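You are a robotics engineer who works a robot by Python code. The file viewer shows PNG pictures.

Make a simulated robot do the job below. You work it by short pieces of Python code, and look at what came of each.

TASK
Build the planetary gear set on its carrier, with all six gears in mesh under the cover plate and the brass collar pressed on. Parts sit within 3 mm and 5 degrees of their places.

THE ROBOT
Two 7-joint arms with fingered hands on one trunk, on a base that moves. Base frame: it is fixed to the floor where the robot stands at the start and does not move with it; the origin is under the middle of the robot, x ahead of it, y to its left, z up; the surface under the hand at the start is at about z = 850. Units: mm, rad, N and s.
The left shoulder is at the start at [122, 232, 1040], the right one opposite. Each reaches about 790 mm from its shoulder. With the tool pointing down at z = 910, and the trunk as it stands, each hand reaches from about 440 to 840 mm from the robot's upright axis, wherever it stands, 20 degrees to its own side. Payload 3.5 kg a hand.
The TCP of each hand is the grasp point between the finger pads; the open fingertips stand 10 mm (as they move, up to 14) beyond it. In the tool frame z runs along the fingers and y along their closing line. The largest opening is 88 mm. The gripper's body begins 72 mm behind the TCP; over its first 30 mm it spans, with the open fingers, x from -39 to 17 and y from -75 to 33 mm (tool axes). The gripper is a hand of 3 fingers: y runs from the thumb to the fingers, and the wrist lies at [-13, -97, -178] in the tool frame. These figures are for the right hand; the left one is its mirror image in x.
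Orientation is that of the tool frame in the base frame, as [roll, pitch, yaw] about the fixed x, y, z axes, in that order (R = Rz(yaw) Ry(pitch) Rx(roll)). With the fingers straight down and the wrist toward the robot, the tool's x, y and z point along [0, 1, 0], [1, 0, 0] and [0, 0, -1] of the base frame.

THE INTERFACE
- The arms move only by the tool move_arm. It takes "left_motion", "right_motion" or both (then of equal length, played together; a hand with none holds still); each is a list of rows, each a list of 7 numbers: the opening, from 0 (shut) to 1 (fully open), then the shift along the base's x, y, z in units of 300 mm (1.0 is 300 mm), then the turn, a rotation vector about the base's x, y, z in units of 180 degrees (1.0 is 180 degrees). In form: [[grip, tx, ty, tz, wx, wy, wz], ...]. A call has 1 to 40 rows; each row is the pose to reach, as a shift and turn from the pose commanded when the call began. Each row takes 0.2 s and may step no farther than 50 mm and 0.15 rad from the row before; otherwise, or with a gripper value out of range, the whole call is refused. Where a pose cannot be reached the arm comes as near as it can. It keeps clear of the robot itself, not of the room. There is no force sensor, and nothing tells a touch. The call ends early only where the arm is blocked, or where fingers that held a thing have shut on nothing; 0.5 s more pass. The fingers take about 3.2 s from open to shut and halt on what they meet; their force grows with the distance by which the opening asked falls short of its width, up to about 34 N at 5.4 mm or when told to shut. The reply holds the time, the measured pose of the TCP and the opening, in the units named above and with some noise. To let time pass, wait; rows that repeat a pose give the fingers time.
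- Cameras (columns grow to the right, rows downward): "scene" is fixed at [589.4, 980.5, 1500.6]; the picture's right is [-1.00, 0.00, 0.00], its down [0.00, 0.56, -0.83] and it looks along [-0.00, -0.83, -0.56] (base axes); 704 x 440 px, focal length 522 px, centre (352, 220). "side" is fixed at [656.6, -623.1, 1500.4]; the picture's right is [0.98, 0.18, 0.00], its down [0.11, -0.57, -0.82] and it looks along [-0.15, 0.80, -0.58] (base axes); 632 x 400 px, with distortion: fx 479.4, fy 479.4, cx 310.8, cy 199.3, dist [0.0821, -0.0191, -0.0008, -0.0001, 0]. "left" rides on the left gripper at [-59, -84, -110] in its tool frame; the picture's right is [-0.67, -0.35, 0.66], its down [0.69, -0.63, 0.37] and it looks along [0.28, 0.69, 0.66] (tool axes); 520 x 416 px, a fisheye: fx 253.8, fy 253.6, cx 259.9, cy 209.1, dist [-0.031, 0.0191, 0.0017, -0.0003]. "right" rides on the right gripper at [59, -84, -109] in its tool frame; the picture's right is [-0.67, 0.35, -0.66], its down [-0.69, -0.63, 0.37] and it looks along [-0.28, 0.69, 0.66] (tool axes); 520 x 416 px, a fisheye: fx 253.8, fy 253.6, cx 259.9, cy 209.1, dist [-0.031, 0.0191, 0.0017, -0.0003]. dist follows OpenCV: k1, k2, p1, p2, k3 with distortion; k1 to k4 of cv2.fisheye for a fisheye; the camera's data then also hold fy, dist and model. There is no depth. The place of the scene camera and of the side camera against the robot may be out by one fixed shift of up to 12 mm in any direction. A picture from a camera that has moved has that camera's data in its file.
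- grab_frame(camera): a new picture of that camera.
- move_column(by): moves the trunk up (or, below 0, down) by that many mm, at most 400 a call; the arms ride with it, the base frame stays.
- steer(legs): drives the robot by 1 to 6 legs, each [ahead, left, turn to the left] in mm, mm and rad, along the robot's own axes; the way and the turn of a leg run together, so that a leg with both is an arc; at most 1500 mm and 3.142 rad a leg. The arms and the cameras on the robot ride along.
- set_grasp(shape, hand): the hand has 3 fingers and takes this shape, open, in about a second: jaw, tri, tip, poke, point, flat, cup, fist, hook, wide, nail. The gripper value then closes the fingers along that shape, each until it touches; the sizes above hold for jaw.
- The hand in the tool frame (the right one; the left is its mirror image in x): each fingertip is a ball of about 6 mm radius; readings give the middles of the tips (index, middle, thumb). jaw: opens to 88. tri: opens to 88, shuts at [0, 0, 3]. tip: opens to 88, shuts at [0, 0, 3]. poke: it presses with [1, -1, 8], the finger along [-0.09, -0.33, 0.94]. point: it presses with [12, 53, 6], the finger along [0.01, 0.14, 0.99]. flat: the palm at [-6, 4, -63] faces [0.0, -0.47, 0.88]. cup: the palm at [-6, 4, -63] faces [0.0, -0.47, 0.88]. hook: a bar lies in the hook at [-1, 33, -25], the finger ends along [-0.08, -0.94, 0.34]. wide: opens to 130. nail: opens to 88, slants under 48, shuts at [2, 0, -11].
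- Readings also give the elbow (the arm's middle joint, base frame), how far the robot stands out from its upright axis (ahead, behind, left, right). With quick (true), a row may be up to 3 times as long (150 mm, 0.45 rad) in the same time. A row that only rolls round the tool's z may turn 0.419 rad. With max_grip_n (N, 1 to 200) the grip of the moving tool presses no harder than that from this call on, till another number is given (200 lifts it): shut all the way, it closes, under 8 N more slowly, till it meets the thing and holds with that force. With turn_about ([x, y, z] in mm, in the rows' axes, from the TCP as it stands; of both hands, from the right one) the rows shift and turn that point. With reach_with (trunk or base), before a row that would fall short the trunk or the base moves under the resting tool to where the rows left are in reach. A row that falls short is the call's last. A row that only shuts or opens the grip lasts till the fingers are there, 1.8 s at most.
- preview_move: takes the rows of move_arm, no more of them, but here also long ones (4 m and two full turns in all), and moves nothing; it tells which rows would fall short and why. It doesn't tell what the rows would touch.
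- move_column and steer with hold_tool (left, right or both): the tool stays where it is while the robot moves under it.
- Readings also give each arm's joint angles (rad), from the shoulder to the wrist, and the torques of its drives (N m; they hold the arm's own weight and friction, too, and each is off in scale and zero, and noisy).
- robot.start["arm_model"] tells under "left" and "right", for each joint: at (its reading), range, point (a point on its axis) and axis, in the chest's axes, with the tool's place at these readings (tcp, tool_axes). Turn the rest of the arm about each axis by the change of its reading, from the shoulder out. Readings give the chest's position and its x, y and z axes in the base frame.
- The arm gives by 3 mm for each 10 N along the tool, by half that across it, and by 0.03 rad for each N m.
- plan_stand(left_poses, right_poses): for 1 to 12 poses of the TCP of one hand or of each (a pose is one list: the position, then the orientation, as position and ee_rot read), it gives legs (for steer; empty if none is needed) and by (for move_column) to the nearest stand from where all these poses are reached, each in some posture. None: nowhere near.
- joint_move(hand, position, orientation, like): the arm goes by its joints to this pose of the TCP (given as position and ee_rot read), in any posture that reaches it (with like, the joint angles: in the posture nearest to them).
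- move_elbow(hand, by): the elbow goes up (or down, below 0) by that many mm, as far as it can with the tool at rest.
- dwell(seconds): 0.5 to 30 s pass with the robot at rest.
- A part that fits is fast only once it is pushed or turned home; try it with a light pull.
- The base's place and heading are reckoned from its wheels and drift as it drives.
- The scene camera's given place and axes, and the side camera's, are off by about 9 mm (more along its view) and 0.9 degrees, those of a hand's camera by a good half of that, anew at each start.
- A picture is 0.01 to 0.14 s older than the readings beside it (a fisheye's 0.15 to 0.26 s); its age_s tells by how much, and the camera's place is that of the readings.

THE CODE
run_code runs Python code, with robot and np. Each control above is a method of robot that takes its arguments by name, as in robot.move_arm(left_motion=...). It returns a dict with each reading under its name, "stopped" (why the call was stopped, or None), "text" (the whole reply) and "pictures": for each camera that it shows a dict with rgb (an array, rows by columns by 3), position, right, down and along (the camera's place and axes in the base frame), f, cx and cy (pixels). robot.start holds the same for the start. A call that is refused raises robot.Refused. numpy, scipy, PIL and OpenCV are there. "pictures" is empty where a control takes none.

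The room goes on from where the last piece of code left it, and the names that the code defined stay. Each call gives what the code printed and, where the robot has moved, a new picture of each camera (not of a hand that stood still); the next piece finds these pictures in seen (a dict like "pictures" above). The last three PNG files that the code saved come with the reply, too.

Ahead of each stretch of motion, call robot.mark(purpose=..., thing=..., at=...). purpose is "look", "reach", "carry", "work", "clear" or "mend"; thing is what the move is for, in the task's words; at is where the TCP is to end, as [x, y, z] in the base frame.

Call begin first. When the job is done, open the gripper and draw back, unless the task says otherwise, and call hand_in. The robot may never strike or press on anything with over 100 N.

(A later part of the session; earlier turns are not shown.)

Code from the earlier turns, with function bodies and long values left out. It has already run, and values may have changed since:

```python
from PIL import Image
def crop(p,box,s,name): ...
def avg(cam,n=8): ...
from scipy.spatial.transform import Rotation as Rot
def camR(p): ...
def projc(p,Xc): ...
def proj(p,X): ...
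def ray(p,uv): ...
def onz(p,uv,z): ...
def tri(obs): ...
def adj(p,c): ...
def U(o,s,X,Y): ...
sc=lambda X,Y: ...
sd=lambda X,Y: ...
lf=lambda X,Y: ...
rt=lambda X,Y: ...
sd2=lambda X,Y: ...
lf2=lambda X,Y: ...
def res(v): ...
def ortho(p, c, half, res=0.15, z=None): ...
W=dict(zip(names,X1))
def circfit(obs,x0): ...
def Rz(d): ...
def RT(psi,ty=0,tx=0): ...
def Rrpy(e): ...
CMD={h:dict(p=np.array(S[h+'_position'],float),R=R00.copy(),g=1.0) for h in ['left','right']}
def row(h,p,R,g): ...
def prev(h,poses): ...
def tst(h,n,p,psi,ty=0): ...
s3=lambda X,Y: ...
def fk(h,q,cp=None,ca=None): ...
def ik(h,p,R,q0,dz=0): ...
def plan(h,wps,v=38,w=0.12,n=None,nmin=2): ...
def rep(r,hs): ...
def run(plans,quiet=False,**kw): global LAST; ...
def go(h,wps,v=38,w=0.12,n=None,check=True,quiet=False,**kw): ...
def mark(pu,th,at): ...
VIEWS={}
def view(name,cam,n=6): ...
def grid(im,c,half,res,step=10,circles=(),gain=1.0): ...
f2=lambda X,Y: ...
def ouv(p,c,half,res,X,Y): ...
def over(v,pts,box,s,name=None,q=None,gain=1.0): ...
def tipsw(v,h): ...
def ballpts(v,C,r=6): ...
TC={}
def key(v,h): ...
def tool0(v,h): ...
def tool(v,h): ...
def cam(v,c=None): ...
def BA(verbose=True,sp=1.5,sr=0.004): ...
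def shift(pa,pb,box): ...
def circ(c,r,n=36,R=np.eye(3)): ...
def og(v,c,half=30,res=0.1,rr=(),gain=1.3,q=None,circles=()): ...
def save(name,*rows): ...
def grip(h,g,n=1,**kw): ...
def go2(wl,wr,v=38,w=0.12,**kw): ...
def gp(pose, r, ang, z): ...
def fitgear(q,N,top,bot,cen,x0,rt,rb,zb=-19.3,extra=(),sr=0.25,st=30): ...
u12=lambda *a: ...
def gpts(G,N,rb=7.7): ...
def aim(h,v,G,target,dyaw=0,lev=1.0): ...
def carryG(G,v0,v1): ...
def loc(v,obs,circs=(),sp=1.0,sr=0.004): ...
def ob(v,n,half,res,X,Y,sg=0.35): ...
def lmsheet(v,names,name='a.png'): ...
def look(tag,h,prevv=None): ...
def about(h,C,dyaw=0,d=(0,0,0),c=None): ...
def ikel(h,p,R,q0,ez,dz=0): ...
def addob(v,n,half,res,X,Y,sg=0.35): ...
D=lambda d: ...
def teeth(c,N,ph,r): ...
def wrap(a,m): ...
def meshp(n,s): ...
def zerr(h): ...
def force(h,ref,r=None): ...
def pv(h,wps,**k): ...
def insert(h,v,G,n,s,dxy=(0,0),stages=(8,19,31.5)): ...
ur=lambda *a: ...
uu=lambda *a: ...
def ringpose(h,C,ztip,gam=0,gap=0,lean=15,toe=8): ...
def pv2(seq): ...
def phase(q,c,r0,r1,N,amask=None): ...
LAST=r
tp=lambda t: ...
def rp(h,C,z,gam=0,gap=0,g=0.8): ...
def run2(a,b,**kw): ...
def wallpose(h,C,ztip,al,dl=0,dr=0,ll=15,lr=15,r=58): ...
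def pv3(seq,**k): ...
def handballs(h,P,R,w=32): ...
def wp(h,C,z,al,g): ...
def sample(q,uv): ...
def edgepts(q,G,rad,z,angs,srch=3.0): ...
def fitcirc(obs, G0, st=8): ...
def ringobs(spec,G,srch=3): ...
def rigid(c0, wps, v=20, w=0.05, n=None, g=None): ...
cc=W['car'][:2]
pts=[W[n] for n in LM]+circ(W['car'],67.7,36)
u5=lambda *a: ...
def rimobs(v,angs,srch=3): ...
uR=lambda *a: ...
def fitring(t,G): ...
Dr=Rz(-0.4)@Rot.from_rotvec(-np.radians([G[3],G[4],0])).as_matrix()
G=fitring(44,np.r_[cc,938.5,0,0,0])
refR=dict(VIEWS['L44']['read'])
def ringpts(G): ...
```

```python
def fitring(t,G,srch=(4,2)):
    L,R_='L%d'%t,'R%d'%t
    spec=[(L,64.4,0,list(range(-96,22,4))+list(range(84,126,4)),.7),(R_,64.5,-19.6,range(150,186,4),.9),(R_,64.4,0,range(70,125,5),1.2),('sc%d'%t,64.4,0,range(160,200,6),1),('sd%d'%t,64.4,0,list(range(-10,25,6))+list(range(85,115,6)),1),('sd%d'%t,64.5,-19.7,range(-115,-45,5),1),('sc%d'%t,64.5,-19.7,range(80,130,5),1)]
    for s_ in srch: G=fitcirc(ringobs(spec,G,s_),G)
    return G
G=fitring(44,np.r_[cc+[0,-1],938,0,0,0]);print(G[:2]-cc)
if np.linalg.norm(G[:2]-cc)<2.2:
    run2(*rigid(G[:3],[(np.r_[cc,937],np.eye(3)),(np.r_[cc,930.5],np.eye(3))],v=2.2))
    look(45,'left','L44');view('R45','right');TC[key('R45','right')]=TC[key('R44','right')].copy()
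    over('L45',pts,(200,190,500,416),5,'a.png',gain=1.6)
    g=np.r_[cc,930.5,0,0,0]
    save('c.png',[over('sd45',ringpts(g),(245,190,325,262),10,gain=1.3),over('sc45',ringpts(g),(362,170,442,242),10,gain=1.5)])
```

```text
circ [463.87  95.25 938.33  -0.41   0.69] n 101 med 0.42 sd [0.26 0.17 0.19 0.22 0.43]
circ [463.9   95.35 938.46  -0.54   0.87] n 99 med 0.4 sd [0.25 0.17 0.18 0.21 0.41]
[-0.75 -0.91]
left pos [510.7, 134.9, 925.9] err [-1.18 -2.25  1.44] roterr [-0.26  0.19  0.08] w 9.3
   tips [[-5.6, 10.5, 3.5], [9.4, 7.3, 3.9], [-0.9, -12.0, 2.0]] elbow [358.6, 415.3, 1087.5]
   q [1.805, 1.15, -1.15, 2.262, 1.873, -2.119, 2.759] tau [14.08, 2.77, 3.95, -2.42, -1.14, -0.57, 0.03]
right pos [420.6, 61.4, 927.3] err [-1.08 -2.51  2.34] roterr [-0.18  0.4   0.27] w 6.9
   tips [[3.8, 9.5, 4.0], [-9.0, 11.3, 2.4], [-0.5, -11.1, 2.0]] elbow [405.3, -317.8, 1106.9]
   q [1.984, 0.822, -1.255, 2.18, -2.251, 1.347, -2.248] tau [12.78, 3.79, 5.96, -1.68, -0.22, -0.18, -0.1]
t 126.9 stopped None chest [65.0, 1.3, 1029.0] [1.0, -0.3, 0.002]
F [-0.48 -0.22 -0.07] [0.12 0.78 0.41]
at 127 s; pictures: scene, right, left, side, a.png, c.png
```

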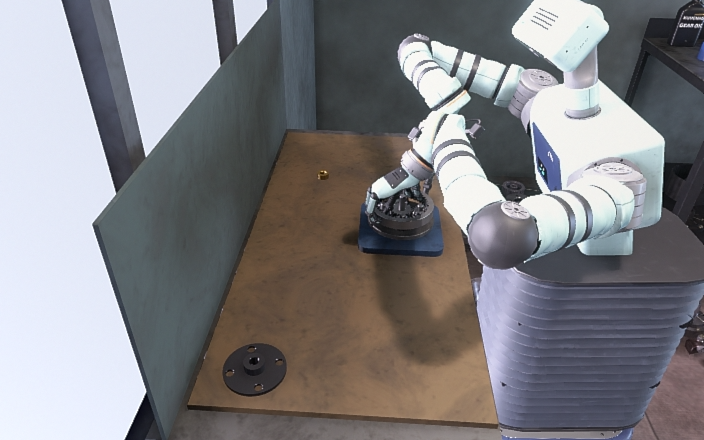

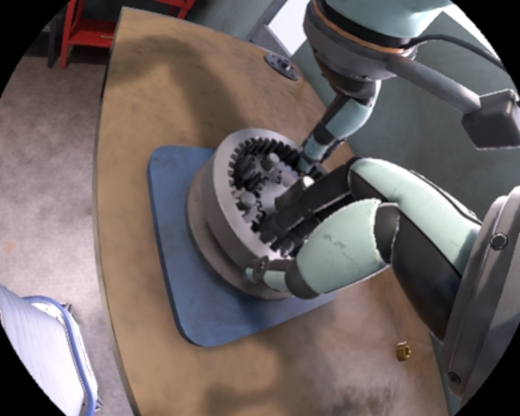

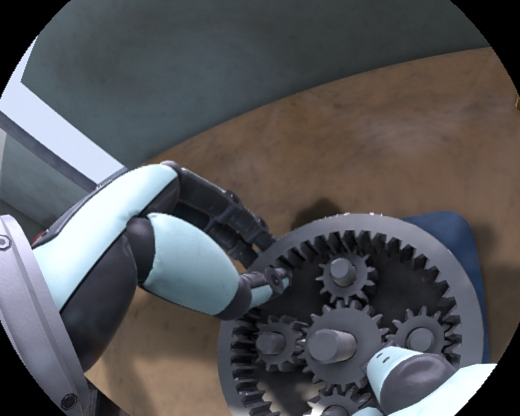

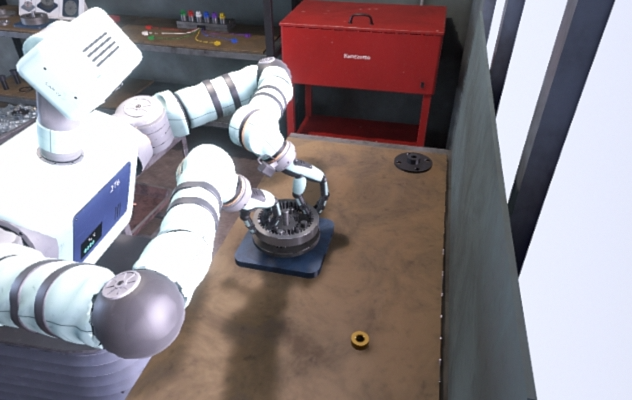

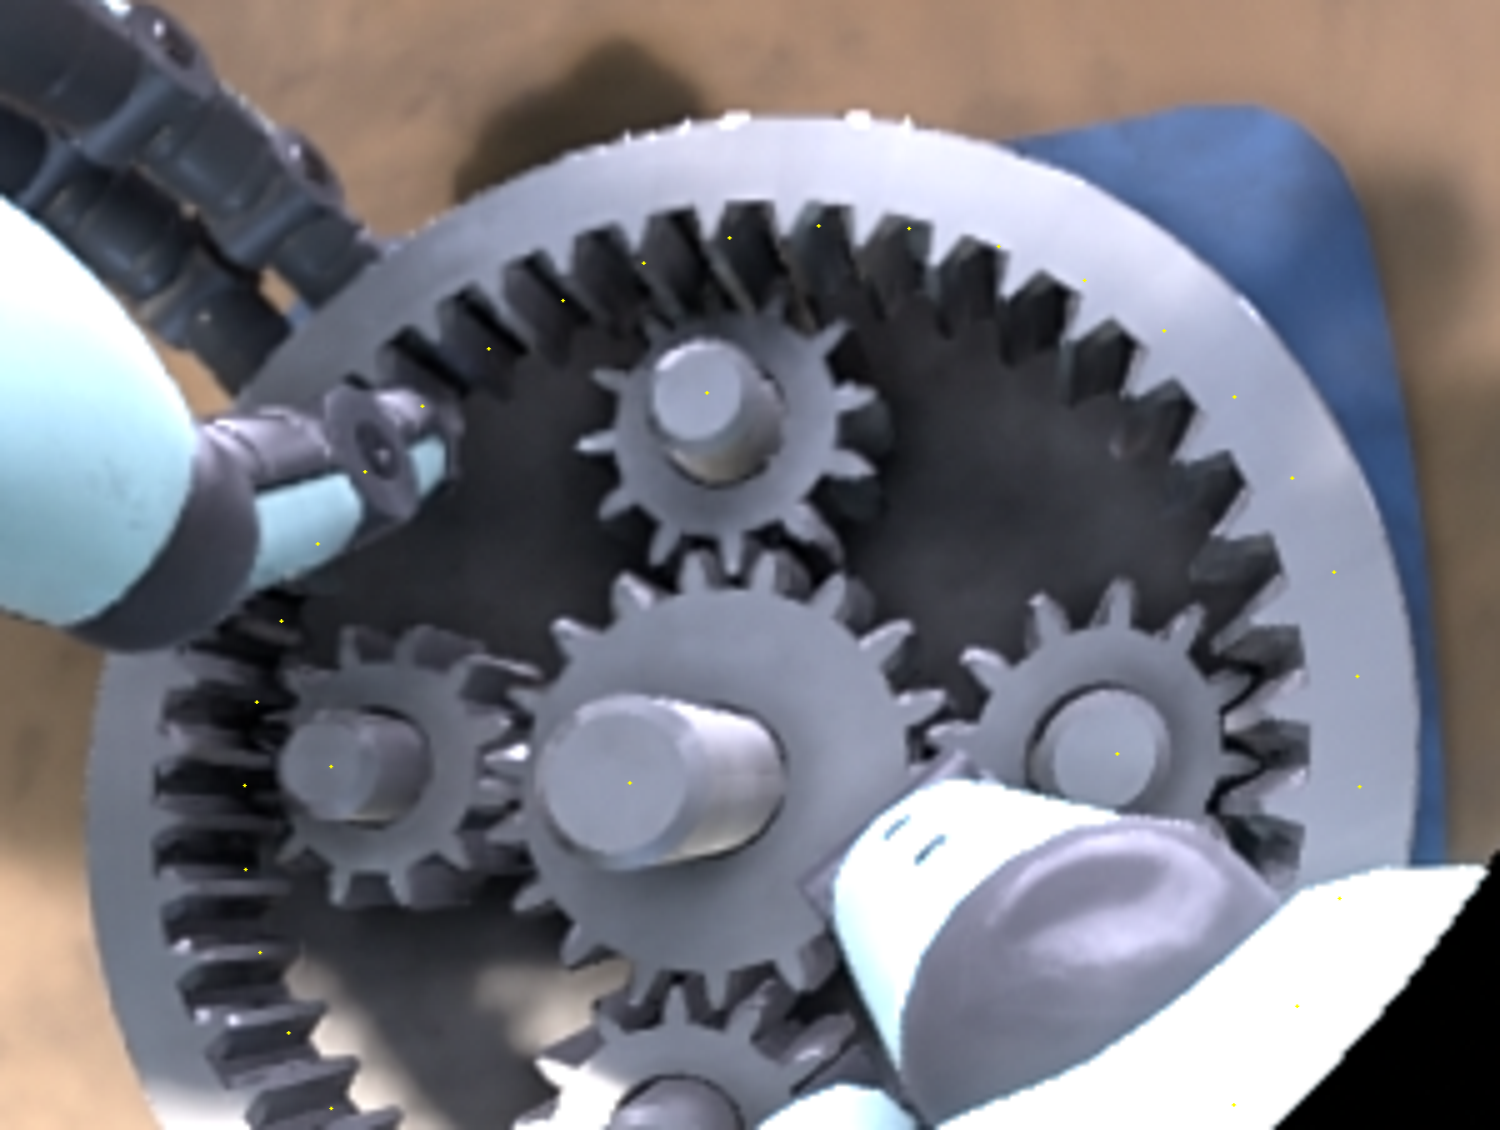

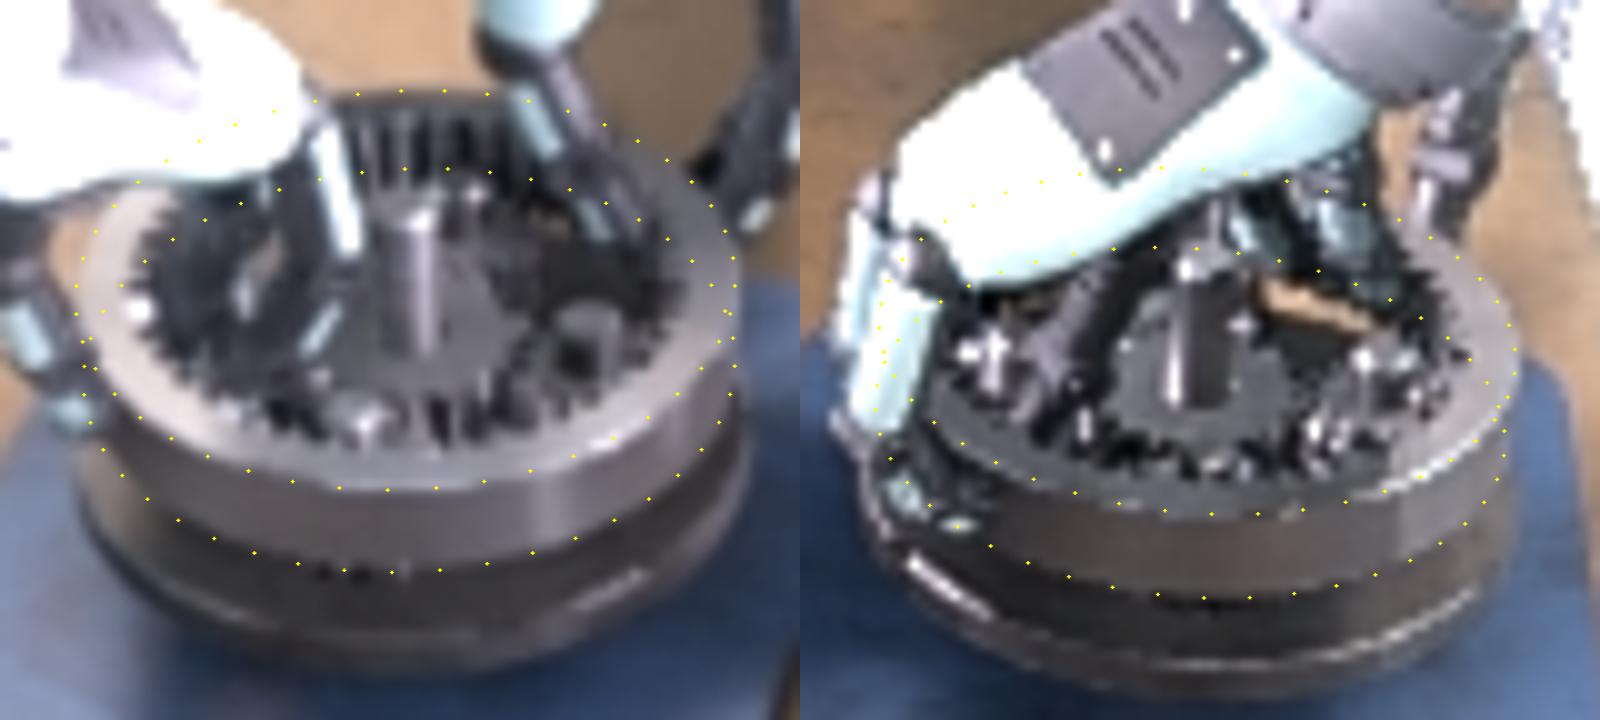

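```python
run2(*rigid(np.r_[cc,930.5],[(np.r_[cc,922.5],np.eye(3))],v=3))
Fz=force('left',refR)[2]+force('right',refR)[2]
if Fz<2.2: run2(*rigid(np.r_[cc,922.5],[(np.r_[cc,919],np.eye(3))],v=3))
look(46,'left','L44');view('R46','right');TC[key('R46','right')]=TC[key('R44','right')].copy()
over('R46',[],(170,115,330,310),5,'b.png',gain=1.6)
g=np.r_[cc,919 if Fz<2.2 else 922.5,0,0,0]
save('c.png',[over('sd46',ringpts(g),(245,190,325,262),10,gain=1.3),over('sc46',ringpts(g),(362,170,442,242),10,gain=1.5)])
```

```text
left pos [510.9, 134.9, 918.2] err [-0.98 -2.25  1.74] roterr [-0.26  0.19  0.08] w 9.3
   tips [[-5.6, 10.5, 3.5], [10.2, 6.5, 3.1], [-0.9, -12.0, 2.0]] elbow [359.3, 415.9, 1085.2]
   q [1.785, 1.148, -1.155, 2.269, 1.847, -2.112, 2.763] tau [14.57, 3.3, 3.89, -1.52, -0.8, -0.57, 0.0]
right pos [420.6, 61.3, 920.1] err [-1.08 -2.61  3.14] roterr [-0.18  0.4   0.27] w 6.9
   tips [[3.8, 9.5, 4.0], [-9.0, 11.3, 2.4], [-0.9, -9.8, 2.2]] elbow [404.4, -318.6, 1106.1]
   q [1.972, 0.817, -1.267, 2.185, -2.272, 1.34, -2.238] tau [13.48, 4.05, 6.13, -1.39, -0.31, -0.21, -0.11]
t 128.3 stopped None chest [65.2, 1.3, 1029.0] [1.0, -0.3, 0.002]
F [ 2.38 -1.3  -1.33] [ 0.2   1.13 -0.48]
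left pos [510.1, 136.0, 916.4] err [-1.78 -1.15  3.44] roterr [-0.21  0.09  0.16] w 9.3
   tips [[-5.6, 10.5, 3.5], [9.9, 8.3, 3.3], [-0.9, -12.0, 2.0]] elbow [359.8, 416.7, 1079.1]
   q [1.78, 1.147, -1.161, 2.272, 1.838, -2.112, 2.768] tau [13.74, 2.34, 3.98, -0.95, -0.56, -0.17, -0.05]
right pos [421.1, 61.3, 915.1] err [-0.58 -2.61  1.64] roterr [-0.27  0.33  0.27] w 7.0
   tips [[3.8, 9.5, 4.0], [-9.0, 11.3, 2.4], [-1.0, -11.0, 2.2]] elbow [404.7, -316.7, 1100.4]
   q [1.965, 0.812, -1.276, 2.189, -2.288, 1.337, -2.227] tau [12.54, 4.18, 5.9, -1.74, -0.52, -0.33, -0.02]
t 129.3 stopped None chest [65.0, 1.3, 1029.0] [1.0, -0.3, 0.002]
F [ 3.7   0.38 -0.77] [-1.11 -0.84  1.04]
at 129 s; pictures: scene, right, left, side, b.png, c.png
```

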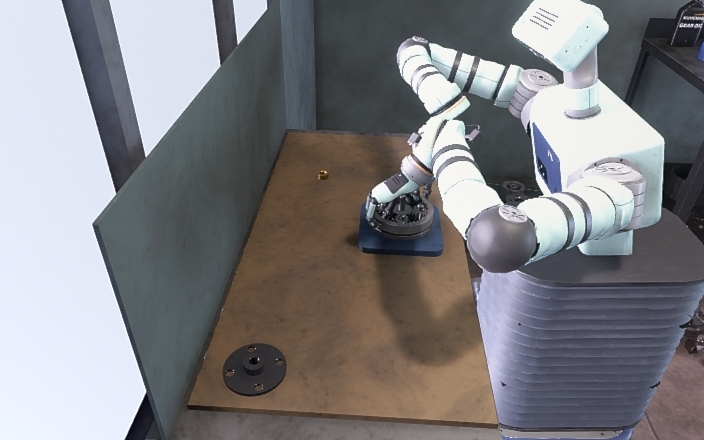

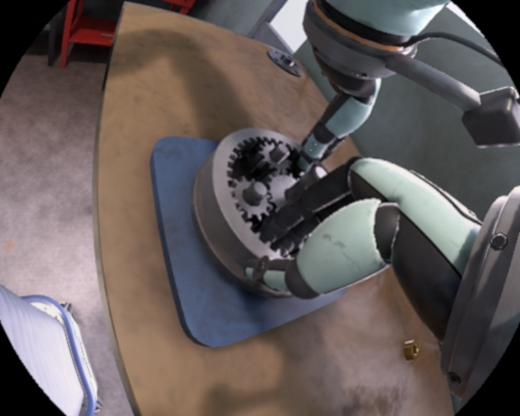

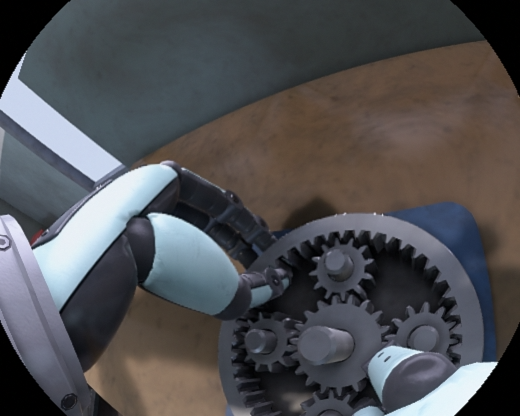

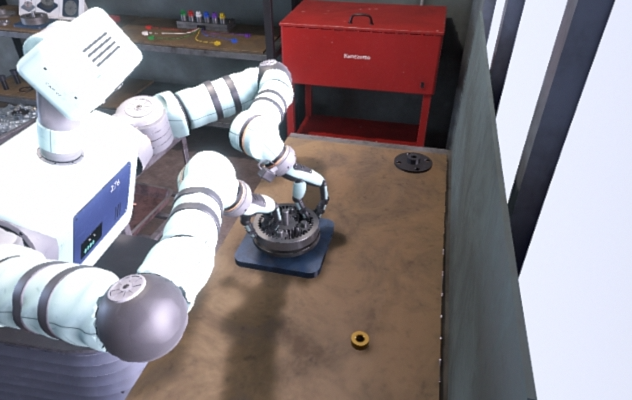

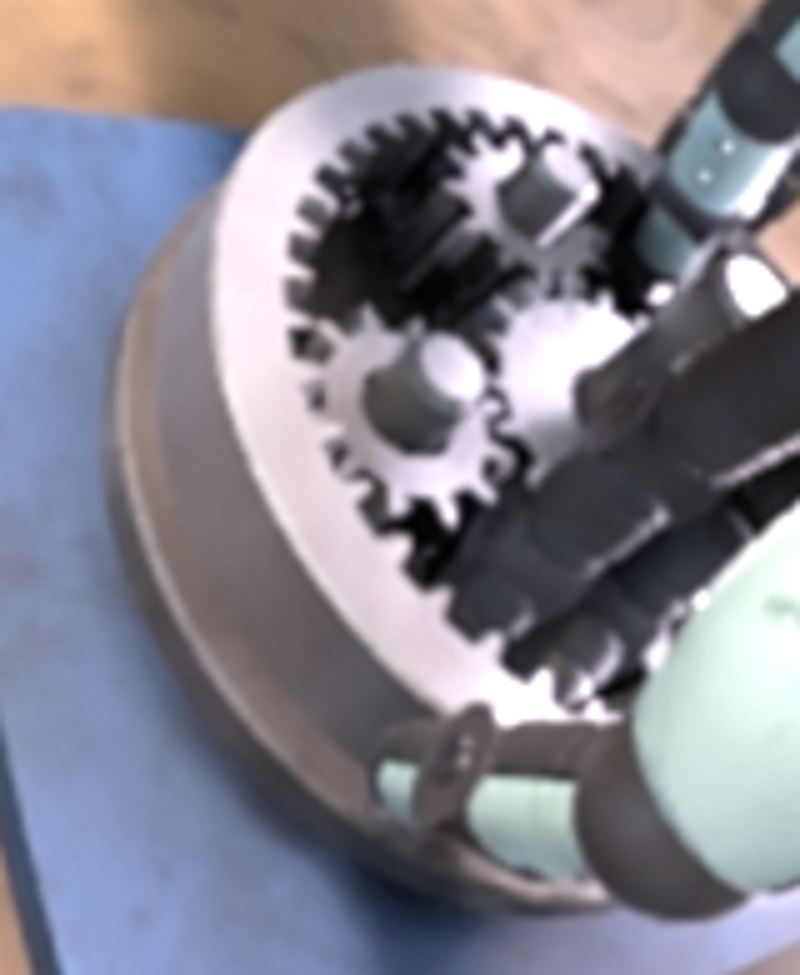

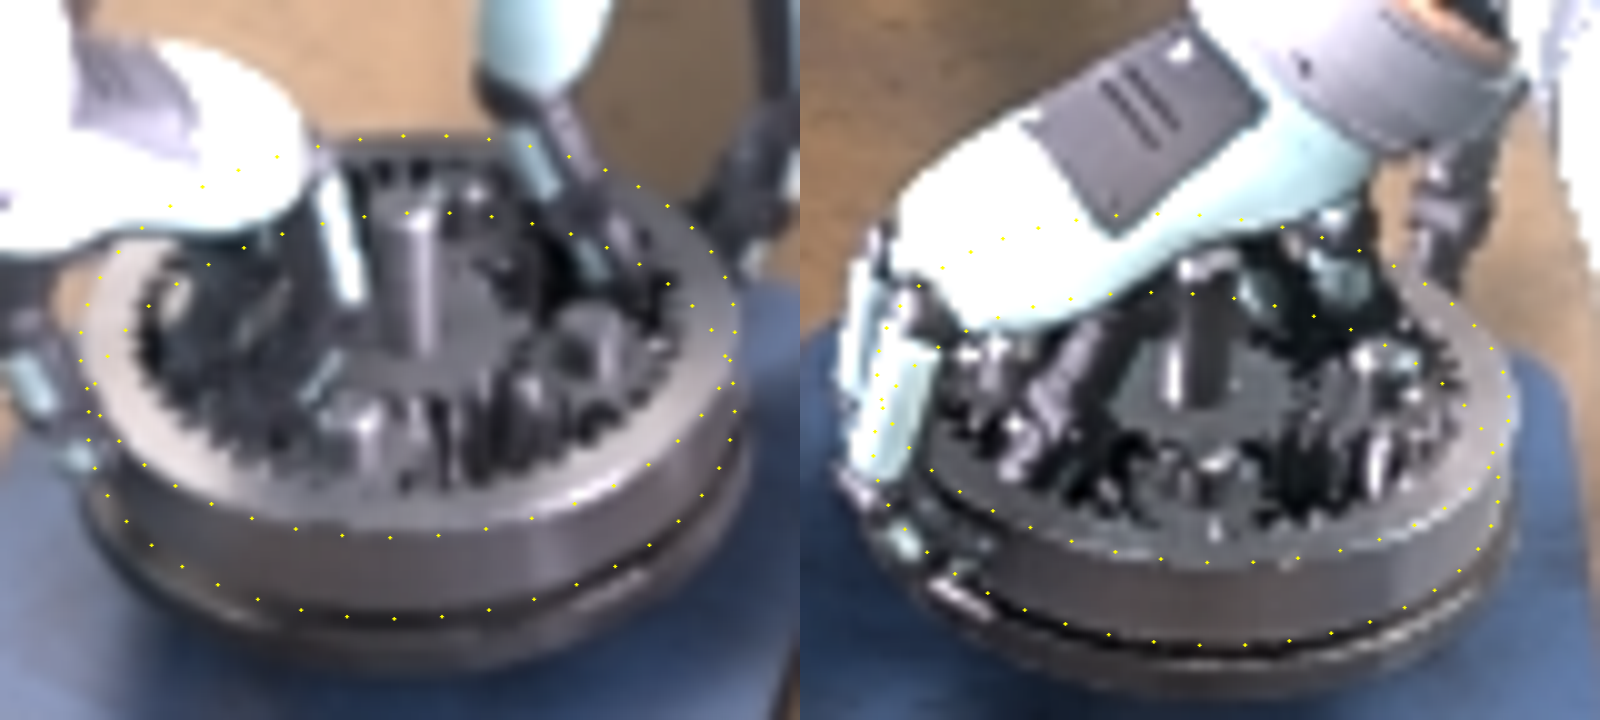

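```python
print(LAST['text'][:1500])
Image.fromarray(VIEWS['sc46']['rgb']).save('a.png');Image.fromarray(VIEWS['sd46']['rgb']).save('b.png')
save('c.png',[VIEWS['L46']['rgb'],VIEWS['R46']['rgb']])
```

```text
t: 129.3
left_position: [510.1, 136.0, 916.4]
left_ee_rot: [-3.135, 0.197, 2.067]
left_gripper_width: 9.3
left_shape: jaw
left_fingertips: [[-5.6, 10.5, 3.5], [9.9, 8.3, 3.3], [-0.9, -12.0, 2.0]]
left_joint angles: [1.78, 1.147, -1.161, 2.272, 1.838, -2.112, 2.768]
left_joint torques: [13.74, 2.34, 3.98, -0.95, -0.56, -0.17, -0.05]
left_elbow: [359.8, 416.7, 1079.1]
right_position: [421.1, 61.3, 915.1]
right_ee_rot: [-3.134, -0.155, 2.276]
right_gripper_width: 7.0
right_shape: jaw
right_fingertips: [[3.8, 9.5, 4.0], [-9.0, 11.3, 2.4], [-1.0, -11.0, 2.2]]
right_joint angles: [1.965, 0.812, -1.276, 2.189, -2.288, 1.337, -2.227]
right_joint torques: [12.54, 4.18, 5.9, -1.74, -0.52, -0.33, -0.02]
right_elbow: [404.7, -316.7, 1100.4]
left joints allow a turn about the tool's z of: [2.967, -0.175]
right joints allow a turn about the tool's z of: [0.873, -0.524]
trunk travel left (down, up): [-117.0, 338.0]
robot x, y, heading: [1.0, -0.3, 0.002]
stands out: [544.0, 238.0, 477.0, 372.0]
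chest position: [65.0, 1.3, 1029.0]
chest axes: [[0.9537, -0.0002, -0.3008], [0.0, 1.0, -0.0006], [0.3008, 0.0005, 0.9537]]
at 129 s; pictures: a.png, b.png, c.png
```

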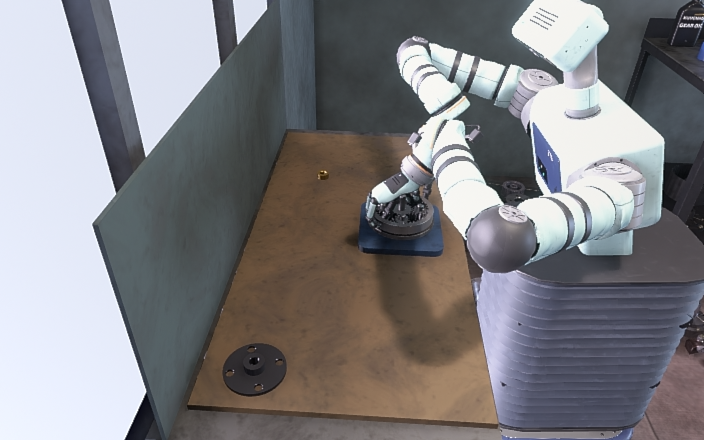

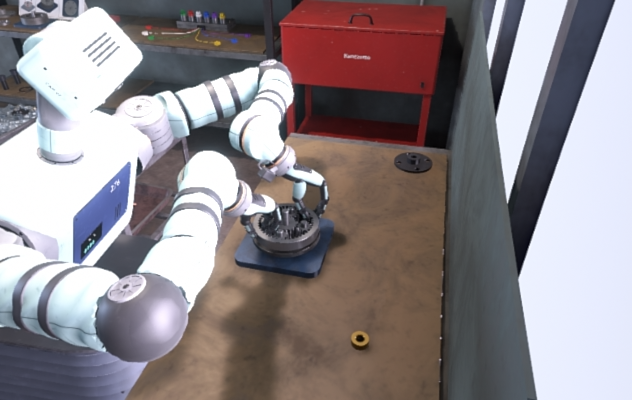

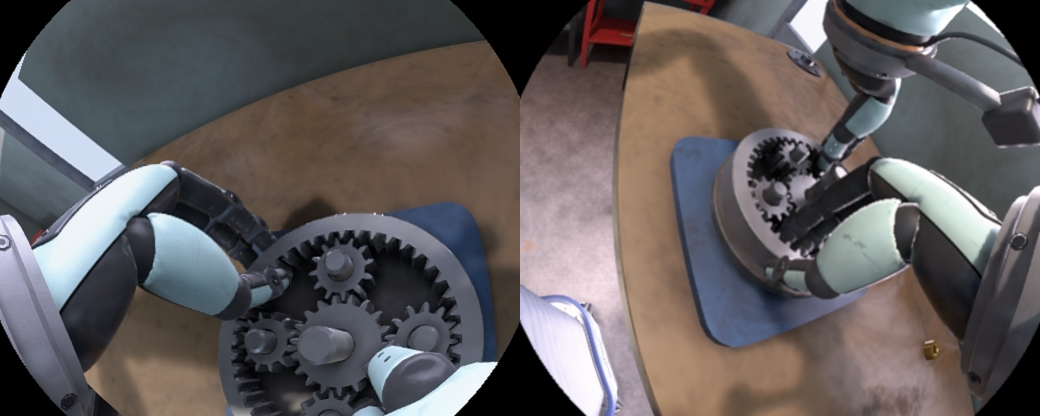

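```python
c0=np.r_[cc[:2],919.5]
mark('carry','ring gear',CMD['left']['p']+[0,0,-3])
run2(*rigid(c0,[(c0+[0,0,-3.0],np.eye(3))],v=2))
look(47,'left','L46');view('R47','right');TC[key('R47','right')]=TC[key('R46','right')].copy() if key('R46','right') in TC else np.zeros(6)
G47=fitring(47,np.r_[cc[:2],916.5,0,0,0])
print(tp(47))
pts=ringpts(np.r_[cc[:2],916.2,0,0,0])
save('a.png',[over('sd47',pts,(245,190,325,262),8),over('sc47',pts,(362,170,442,242),8)])
```

```text
left pos [511.6, 134.9, 911.7] err [-0.28 -2.25  1.74] roterr [-0.21 -0.03  0.29] w 9.3
   tips [[-5.6, 10.5, 3.5], [9.9, 8.3, 3.3], [-0.4, -12.8, 1.6]] elbow [361.2, 415.5, 1078.3]
   q [1.773, 1.143, -1.164, 2.274, 1.826, -2.108, 2.77] tau [13.99, 2.54, 3.66, -0.4, -0.02, -0.12, -0.06]
right pos [421.0, 61.8, 913.1] err [-0.68 -2.11  2.64] roterr [-0.12  0.23  0.3 ] w 6.9
   tips [[3.8, 9.5, 4.0], [-8.9, 10.3, 3.4], [-0.2, -11.4, 2.6]] elbow [407.1, -320.5, 1100.2]
   q [1.96, 0.813, -1.278, 2.19, -2.295, 1.333, -2.225] tau [12.3, 4.45, 5.04, -2.22, -0.54, -0.08, -0.06]
t 130.0 stopped None chest [64.7, 1.4, 1029.1] [1.0, -0.3, 0.002]
F [ 6.44 -0.57 -1.01] [-2.38 -0.21  2.93]
circ [463.36  97.27 916.67  -0.49  -1.16] n 97 med 0.4 sd [0.37 0.21 0.2  0.28 0.63]
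circ [463.21  97.29 916.55  -0.51  -1.6 ] n 89 med 0.33 sd [0.4  0.19 0.2  0.27 0.65]
[[523.7  136.2  908.18]
 [514.51 148.57 905.38]
 [500.6  129.96 909.14]
 [425.93  71.7  910.36]
 [434.74  62.61 908.97]
 [412.75  54.96 911.21]]
at 130 s; pictures: scene, left, side, a.png
```

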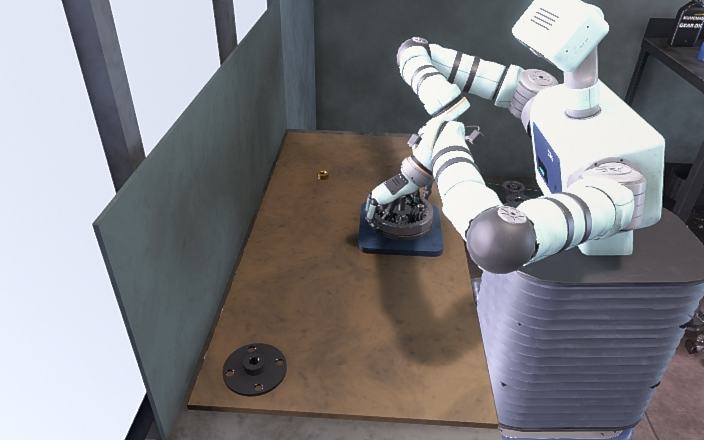

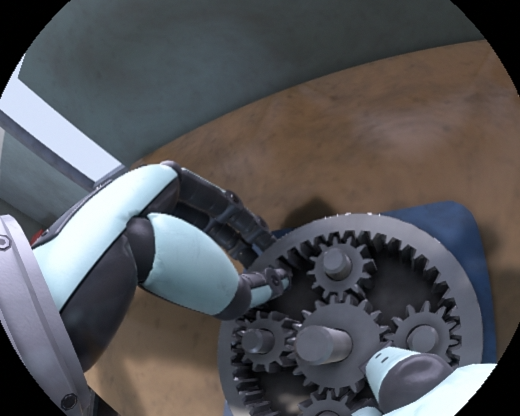

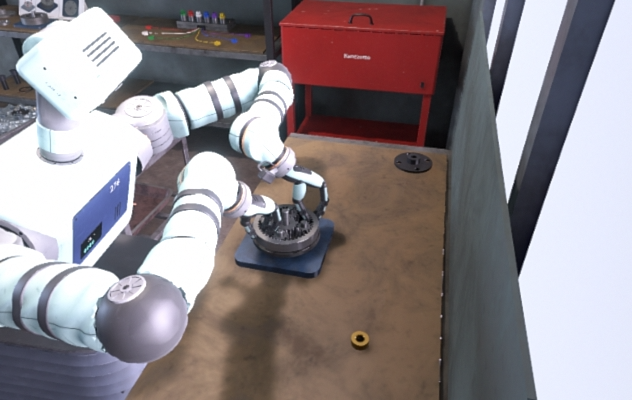

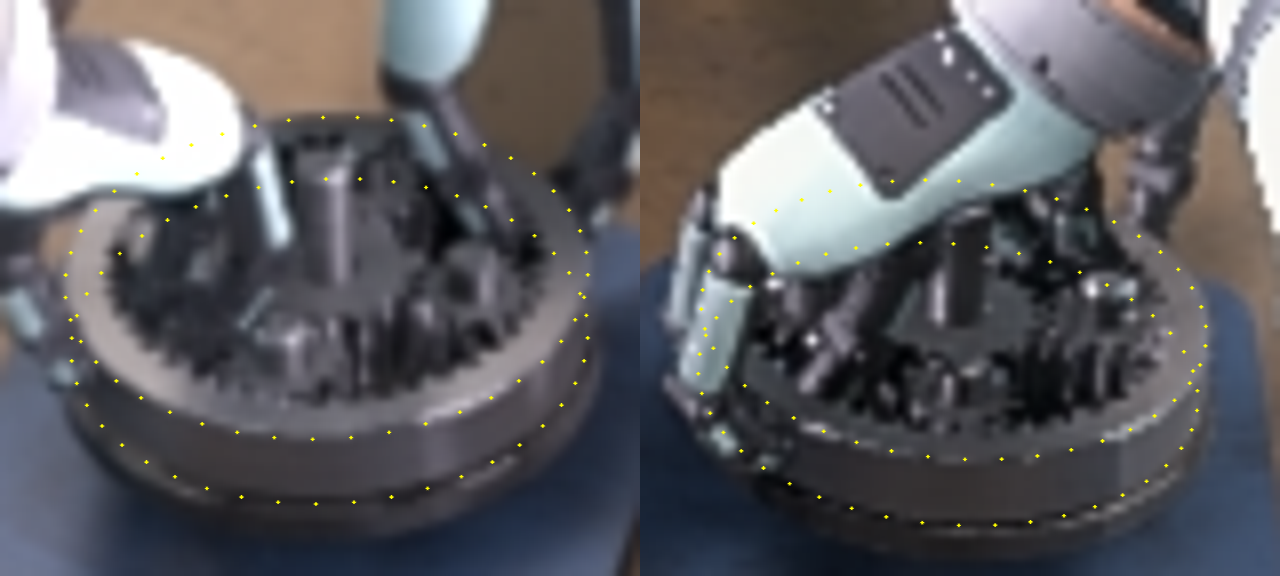

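```python
cv=W['cover']
hol=lambda ph,c=cv:[(c[0]+37.5*np.cos(np.radians(ph+90*k)),c[1]+37.5*np.sin(np.radians(ph+90*k)),6) for k in range(4)]
a=og('sc47',np.r_[cv[:2],868],60,0.2,rr=(48,16),circles=hol(17),gain=1.8)
b=og('sd47',np.r_[cv[:2],868],60,0.2,rr=(48,16),circles=hol(17),gain=1.8)
save('a.png',[a,b])
save('b.png',[over('sc47',[],(215,335,295,402),10,gain=1.6),over('sd47',[],(390,128,440,195),10,gain=1.6)])
print([k for k in VIEWS])
for k,v in VIEWS.items():
    if v['cam']=='left':
        q=cam(k);u=proj(q,cv);print(k,u,np.linalg.norm(q['position']-cv).round())
```

```text
['scene0', 'side0', 'left0', 'right0', 'L1', 'sd1', 'sc1', 'L2', 'sd2', 'sc2', 'L3', 'L4', 'sd4', 'sc4', 'L6', 'sd6', 'sc6', 'L7', 'L8', 'L9', 'R1', 'sd9', 'sc9', 'L10', 'sd10', 'sc10', 'L11', 'sd11', 'sc11', 'L12', 'sd12', 'sc12', 'L13', 'sd13', 'sc13', 'L14', 'sd14', 'sc14', 'L15', 'sd15', 'sc15', 'R15', 'R16', 'R17', 'R18', 'sd18', 'sc18', 'R19', 'sd19', 'sc19', 'R20', 'sd20', 'sc20', 'L21', 'sd21', 'sc21', 'R21', 'L22', 'R22', 'sd22', 'sc22', 'L23', 'L24', 'sd24', 'sc24', 'R24', 'L25', 'sd25', 'sc25', 'L26', 'sd26', 'sc26', 'L27', 'sd27', 'sc27', 'R27', 'R28', 'sd28', 'sc28', 'L28', 'R29', 'sd29', 'sc29', 'L30', 'L31', 'sd31', 'sc31', 'R31', 'L32', 'sd32', 'sc32', 'R32', 'L33', 'sd33', 'sc33', 'R33', 'L34', 'sd34', 'sc34', 'L35', 'sd35', 'sc35', 'L36', 'sd36', 'sc36', 'R36', 'L37', 'sd37', 'sc37', 'R37', 'L38', 'sd38', 'sc38', 'R38', 'L39', 'sd39', 'sc39', 'R39', 'L40', 'sd40', 'sc40', 'R40', 'L41', 'sd41', 'sc41', 'R41', 'L42', 'sd42', 'sc42', 'R42', 'L43', 'sd43', 'sc43', 'R43', 'L44', 'sd44', 'sc44', 'R44', 'L45', 'sd45', 'sc45', 'R45', 'L46', 'sd46', 'sc46', 'R46', 'L47', 'sd47', 'sc47', 'R47']
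left0 [240.4  231.09] 607.0
L1 [342.05 563.61] 281.0
L2 [308.9  620.69] 250.0
L3 [309.24 620.37] 250.0
L4 [333.41 588.28] 261.0
L6 [300.92 612.17] 250.0
L7 [300.51 612.78] 250.0
L8 [322.22 589.  ] 259.0
L9 [168.14 335.76] 582.0
L10 [136.65 336.72] 569.0
L11 [125.01 336.  ] 566.0
L12 [126.15 337.1 ] 570.0
L13 [140.35 335.97] 577.0
L14 [130.71 315.71] 574.0
L15 [289.15 125.85] 259.0
L21 [254.7   92.84] 233.0
L22 [254.73  92.42] 233.0
L23 [274.61 110.73] 244.0
L24 [330.47 629.86] 486.0
L25 [356.28 694.01] 454.0
L26 [334.13 716.53] 441.0
L27 [275.61 604.67] 335.0
L28 [239.33 641.72] 317.0
L30 [239.5  641.83] 317.0
L31 [290.35 580.97] 370.0
L32 [243.74 596.16] 450.0
L33 [225.06 627.01] 437.0
L34 [238.36 556.38] 449.0
L35 [167.6  310.11] 322.0
L36 [140.92 259.18] 240.0
L37 [ 95.59 290.73] 270.0
L38 [ 93.62 268.41] 280.0
L39 [106.9  278.78] 292.0
L40 [114.26 278.26] 303.0
L41 [101.4 275.2] 295.0
L42 [117.36 282.35] 304.0
L43 [142.64 192.03] 505.0
L44 [133.37 186.93] 498.0
L45 [130.04 185.78] 494.0
L46 [126.71 181.48] 490.0
L47 [124.82 180.95] 490.0
at 130 s; pictures: a.png, b.png
```

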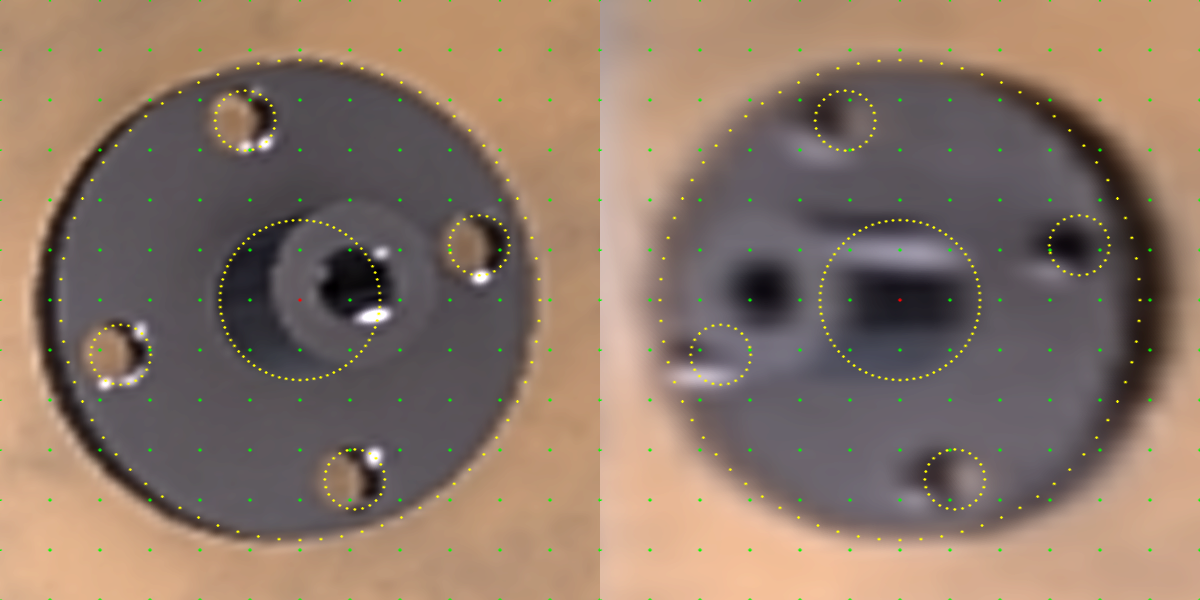

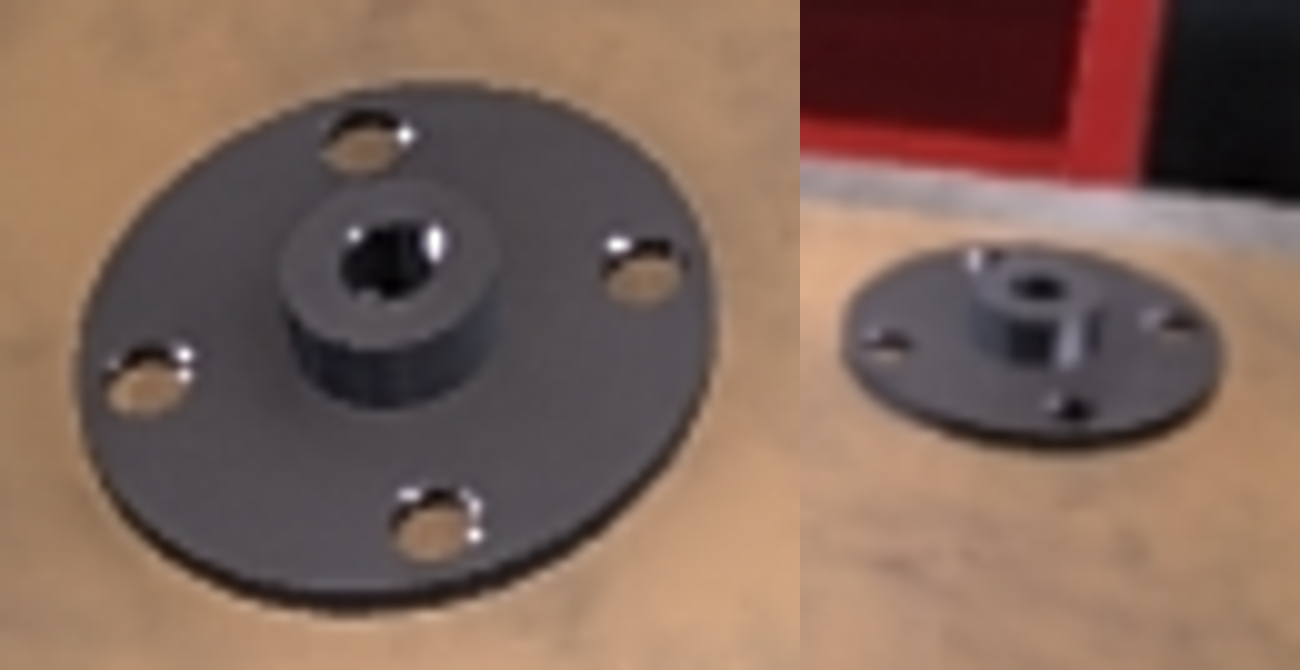

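```python
mark('clear','ring gear',CMD['left']['p']+[0,0,65])
er=np.array([np.cos(np.radians(221.6)),np.sin(np.radians(221.6)),0])
L_,R_=CMD['left'],CMD['right']
a=[(L_['p'],L_['R'],0.21)]*2+[(L_['p']-er*1.0,L_['R'],0.21)]*2
b=[(R_['p'],R_['R'],0.19)]*2+[(R_['p']+er*1.5,R_['R'],0.19)]*2
run2(a,b)
look(48,'left','L47');view('R48','right');TC[key('R48','right')]=TC[key('R47','right')].copy()
G48=fitring(48,np.r_[cc[:2],916.5,0,0,0])
T=tp(48);print(T,np.linalg.norm(T[:,:2]-cc[:2],axis=1))
save('a.png',[over('sd48',pts,(245,190,325,262),8),over('sc48',pts,(362,170,442,242),8)])
save('b.png',[over('L48',[],(200,200,360,360),4,gain=1.3),over('R48',[],(200,160,360,320),4,gain=1.3)])
```

```text
left pos [510.0, 136.4, 912.7] err [-2.63 -1.42  2.74] roterr [-0.24  0.14 -0.08] w 20.8
   tips [[-5.9, 15.6, 3.5], [10.2, 15.1, 3.0], [-0.1, -15.7, 1.9]] elbow [359.2, 416.9, 1076.3]
   q [1.763, 1.145, -1.157, 2.269, 1.817, -2.1, 2.751] tau [12.42, 2.45, 3.39, -1.91, -0.59, -0.15, 0.04]
right pos [418.3, 60.9, 912.6] err [-2.25 -2.02  2.14] roterr [-0.2   0.16  0.3 ] w 18.3
   tips [[3.7, 13.4, 3.9], [-9.9, 14.8, 3.1], [-0.7, -14.4, 2.5]] elbow [406.7, -316.4, 1101.3]
   q [1.958, 0.812, -1.279, 2.192, -2.297, 1.332, -2.224] tau [11.52, 5.62, 4.6, -3.38, -0.96, -0.02, -0.18]
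t 132.2 stopped None chest [62.7, -0.9, 1028.4] [1.0, -0.3, 0.002]
F [0.76 1.05 2.36] [-5.71 -0.12  4.07]
circ [462.78  96.9  916.8    1.14  -2.03] n 96 med 0.43 sd [0.37 0.23 0.26 0.35 0.61]
circ [462.48  96.7  916.8    1.42  -2.62] n 92 med 0.33 sd [0.3  0.18 0.24 0.29 0.51]
[[526.73 139.75 909.16]
 [518.82 153.55 906.55]
 [496.28 130.38 909.85]
 [426.27  73.25 909.92]
 [436.14  63.84 908.61]
 [408.1   51.72 910.74]] [75.79 78.84 46.51 44.76 43.18 71.99]
at 132 s; pictures: scene, right, left, side, a.png, b.png
```

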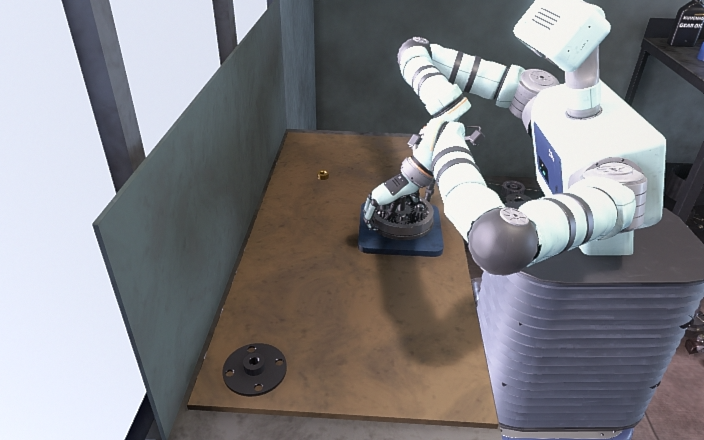

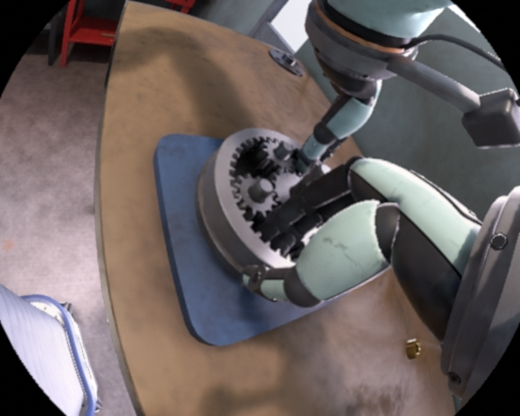

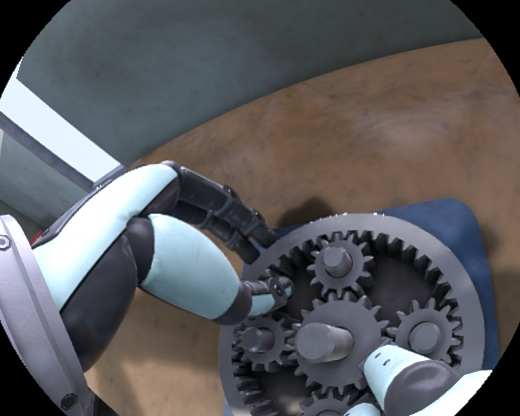

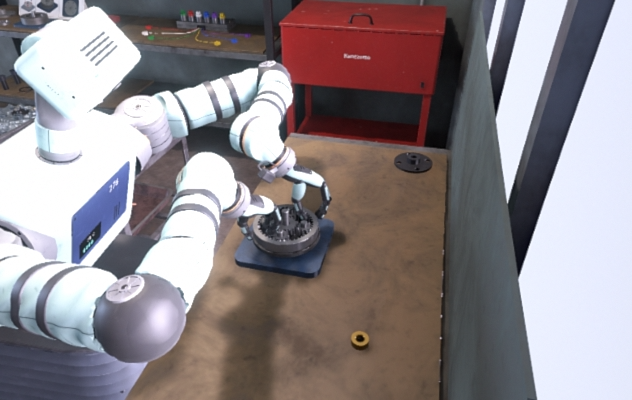

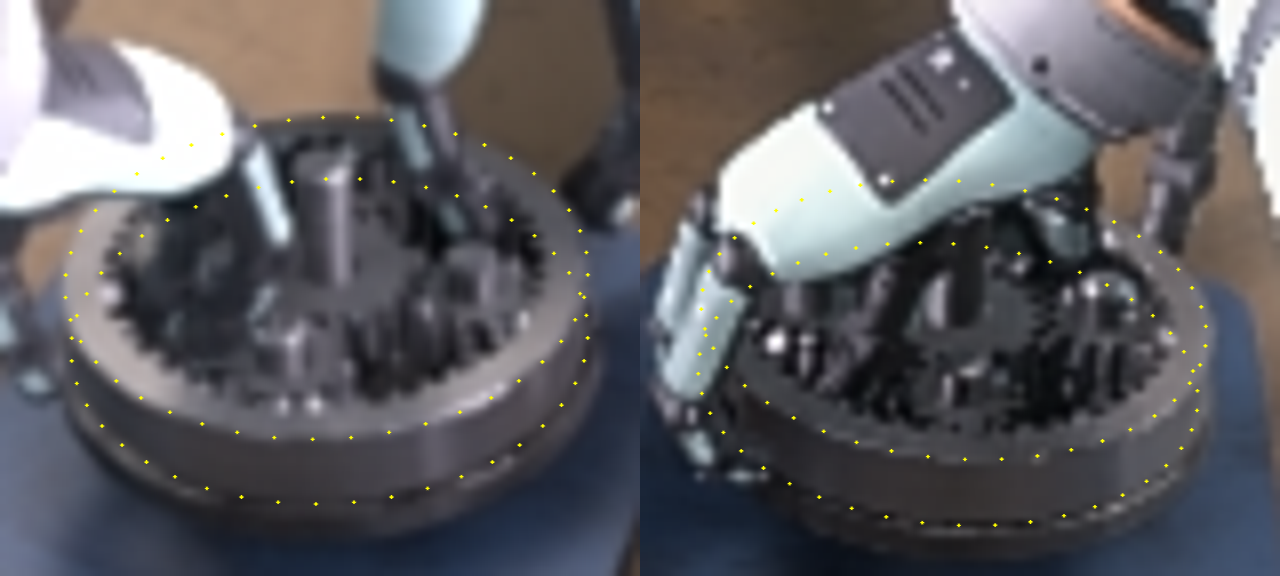

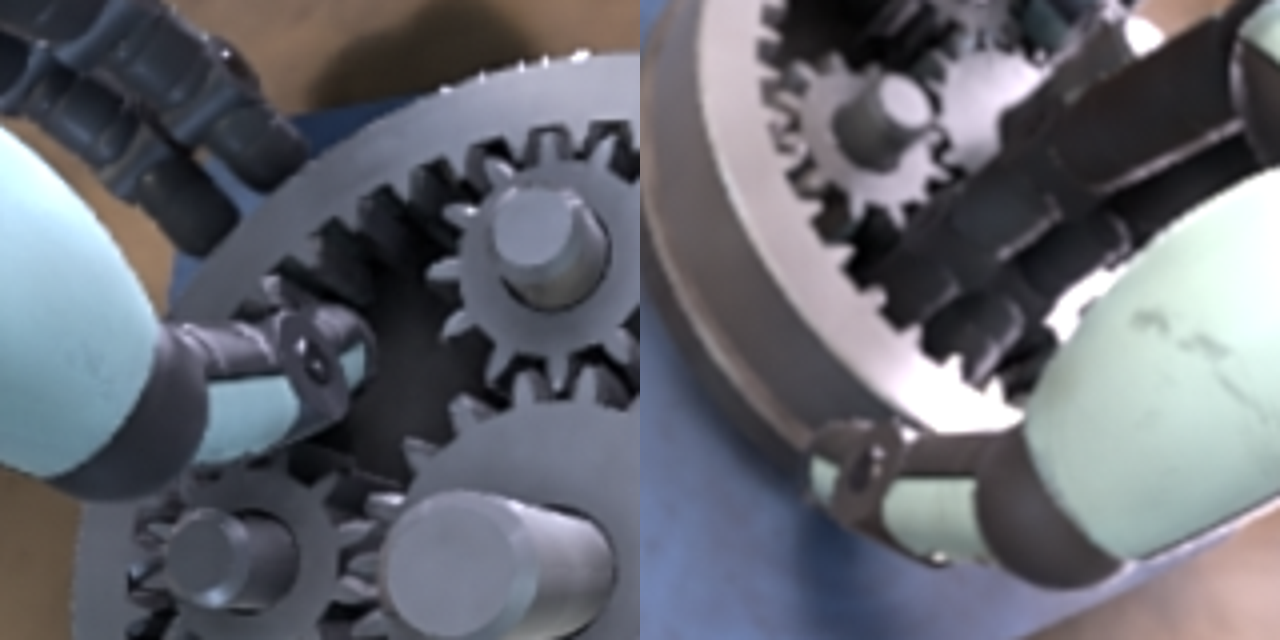

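```python
L_,R_=CMD['left'],CMD['right']
go2([(L_['p']+er*1.8+[0,0,5],None,None),(L_['p']+er*1.8+[0,0,20],None,None),(L_['p']+[2,6,55],None,None)],
    [(R_['p']+[0,0,5],None,None),(R_['p']+[0,0,20],None,None),(R_['p']+[-1,-6,55],None,None)],v=12)
look(49,'left','L48');view('R49','right');TC[key('R49','right')]=TC[key('R48','right')].copy()
save('a.png',[over('sd49',pts,(245,190,325,262),8),over('sc49',pts,(362,170,442,242),8)])
save('b.png',[og('L49',W['sunS'],72,0.2,rr=(64.5,)),og('R49',W['sunS'],72,0.2,rr=(64.5,))])
```

```text
left pos [514.5, 141.5, 965.7] err [-0.13 -2.32  0.74] roterr [-0.19  0.3  -0.11] w 20.8
   tips [[-5.9, 15.6, 3.5], [10.2, 15.1, 3.0], [-0.1, -15.7, 1.9]] elbow [349.5, 418.5, 1111.9]
   q [1.892, 1.197, -1.124, 2.22, 1.979, -2.124, 2.691] tau [12.63, 1.7, 3.29, -2.34, -0.48, -0.1, 0.06]
right pos [419.2, 54.0, 966.3] err [-0.35 -2.92  0.84] roterr [-0.28  0.25  0.15] w 15.8
   tips [[5.3, 13.8, 4.6], [-9.0, 14.9, 2.5], [-1.5, -16.4, 2.9]] elbow [395.1, -323.7, 1133.5]
   q [2.051, 0.866, -1.199, 2.161, -2.135, 1.381, -2.311] tau [11.61, 2.7, 4.82, -1.84, -0.16, -0.41, -0.08]
t 134.7 stopped None chest [63.6, -0.6, 1028.9] [1.0, -0.3, 0.002]
at 135 s; pictures: scene, right, left, side, a.png, b.png
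```

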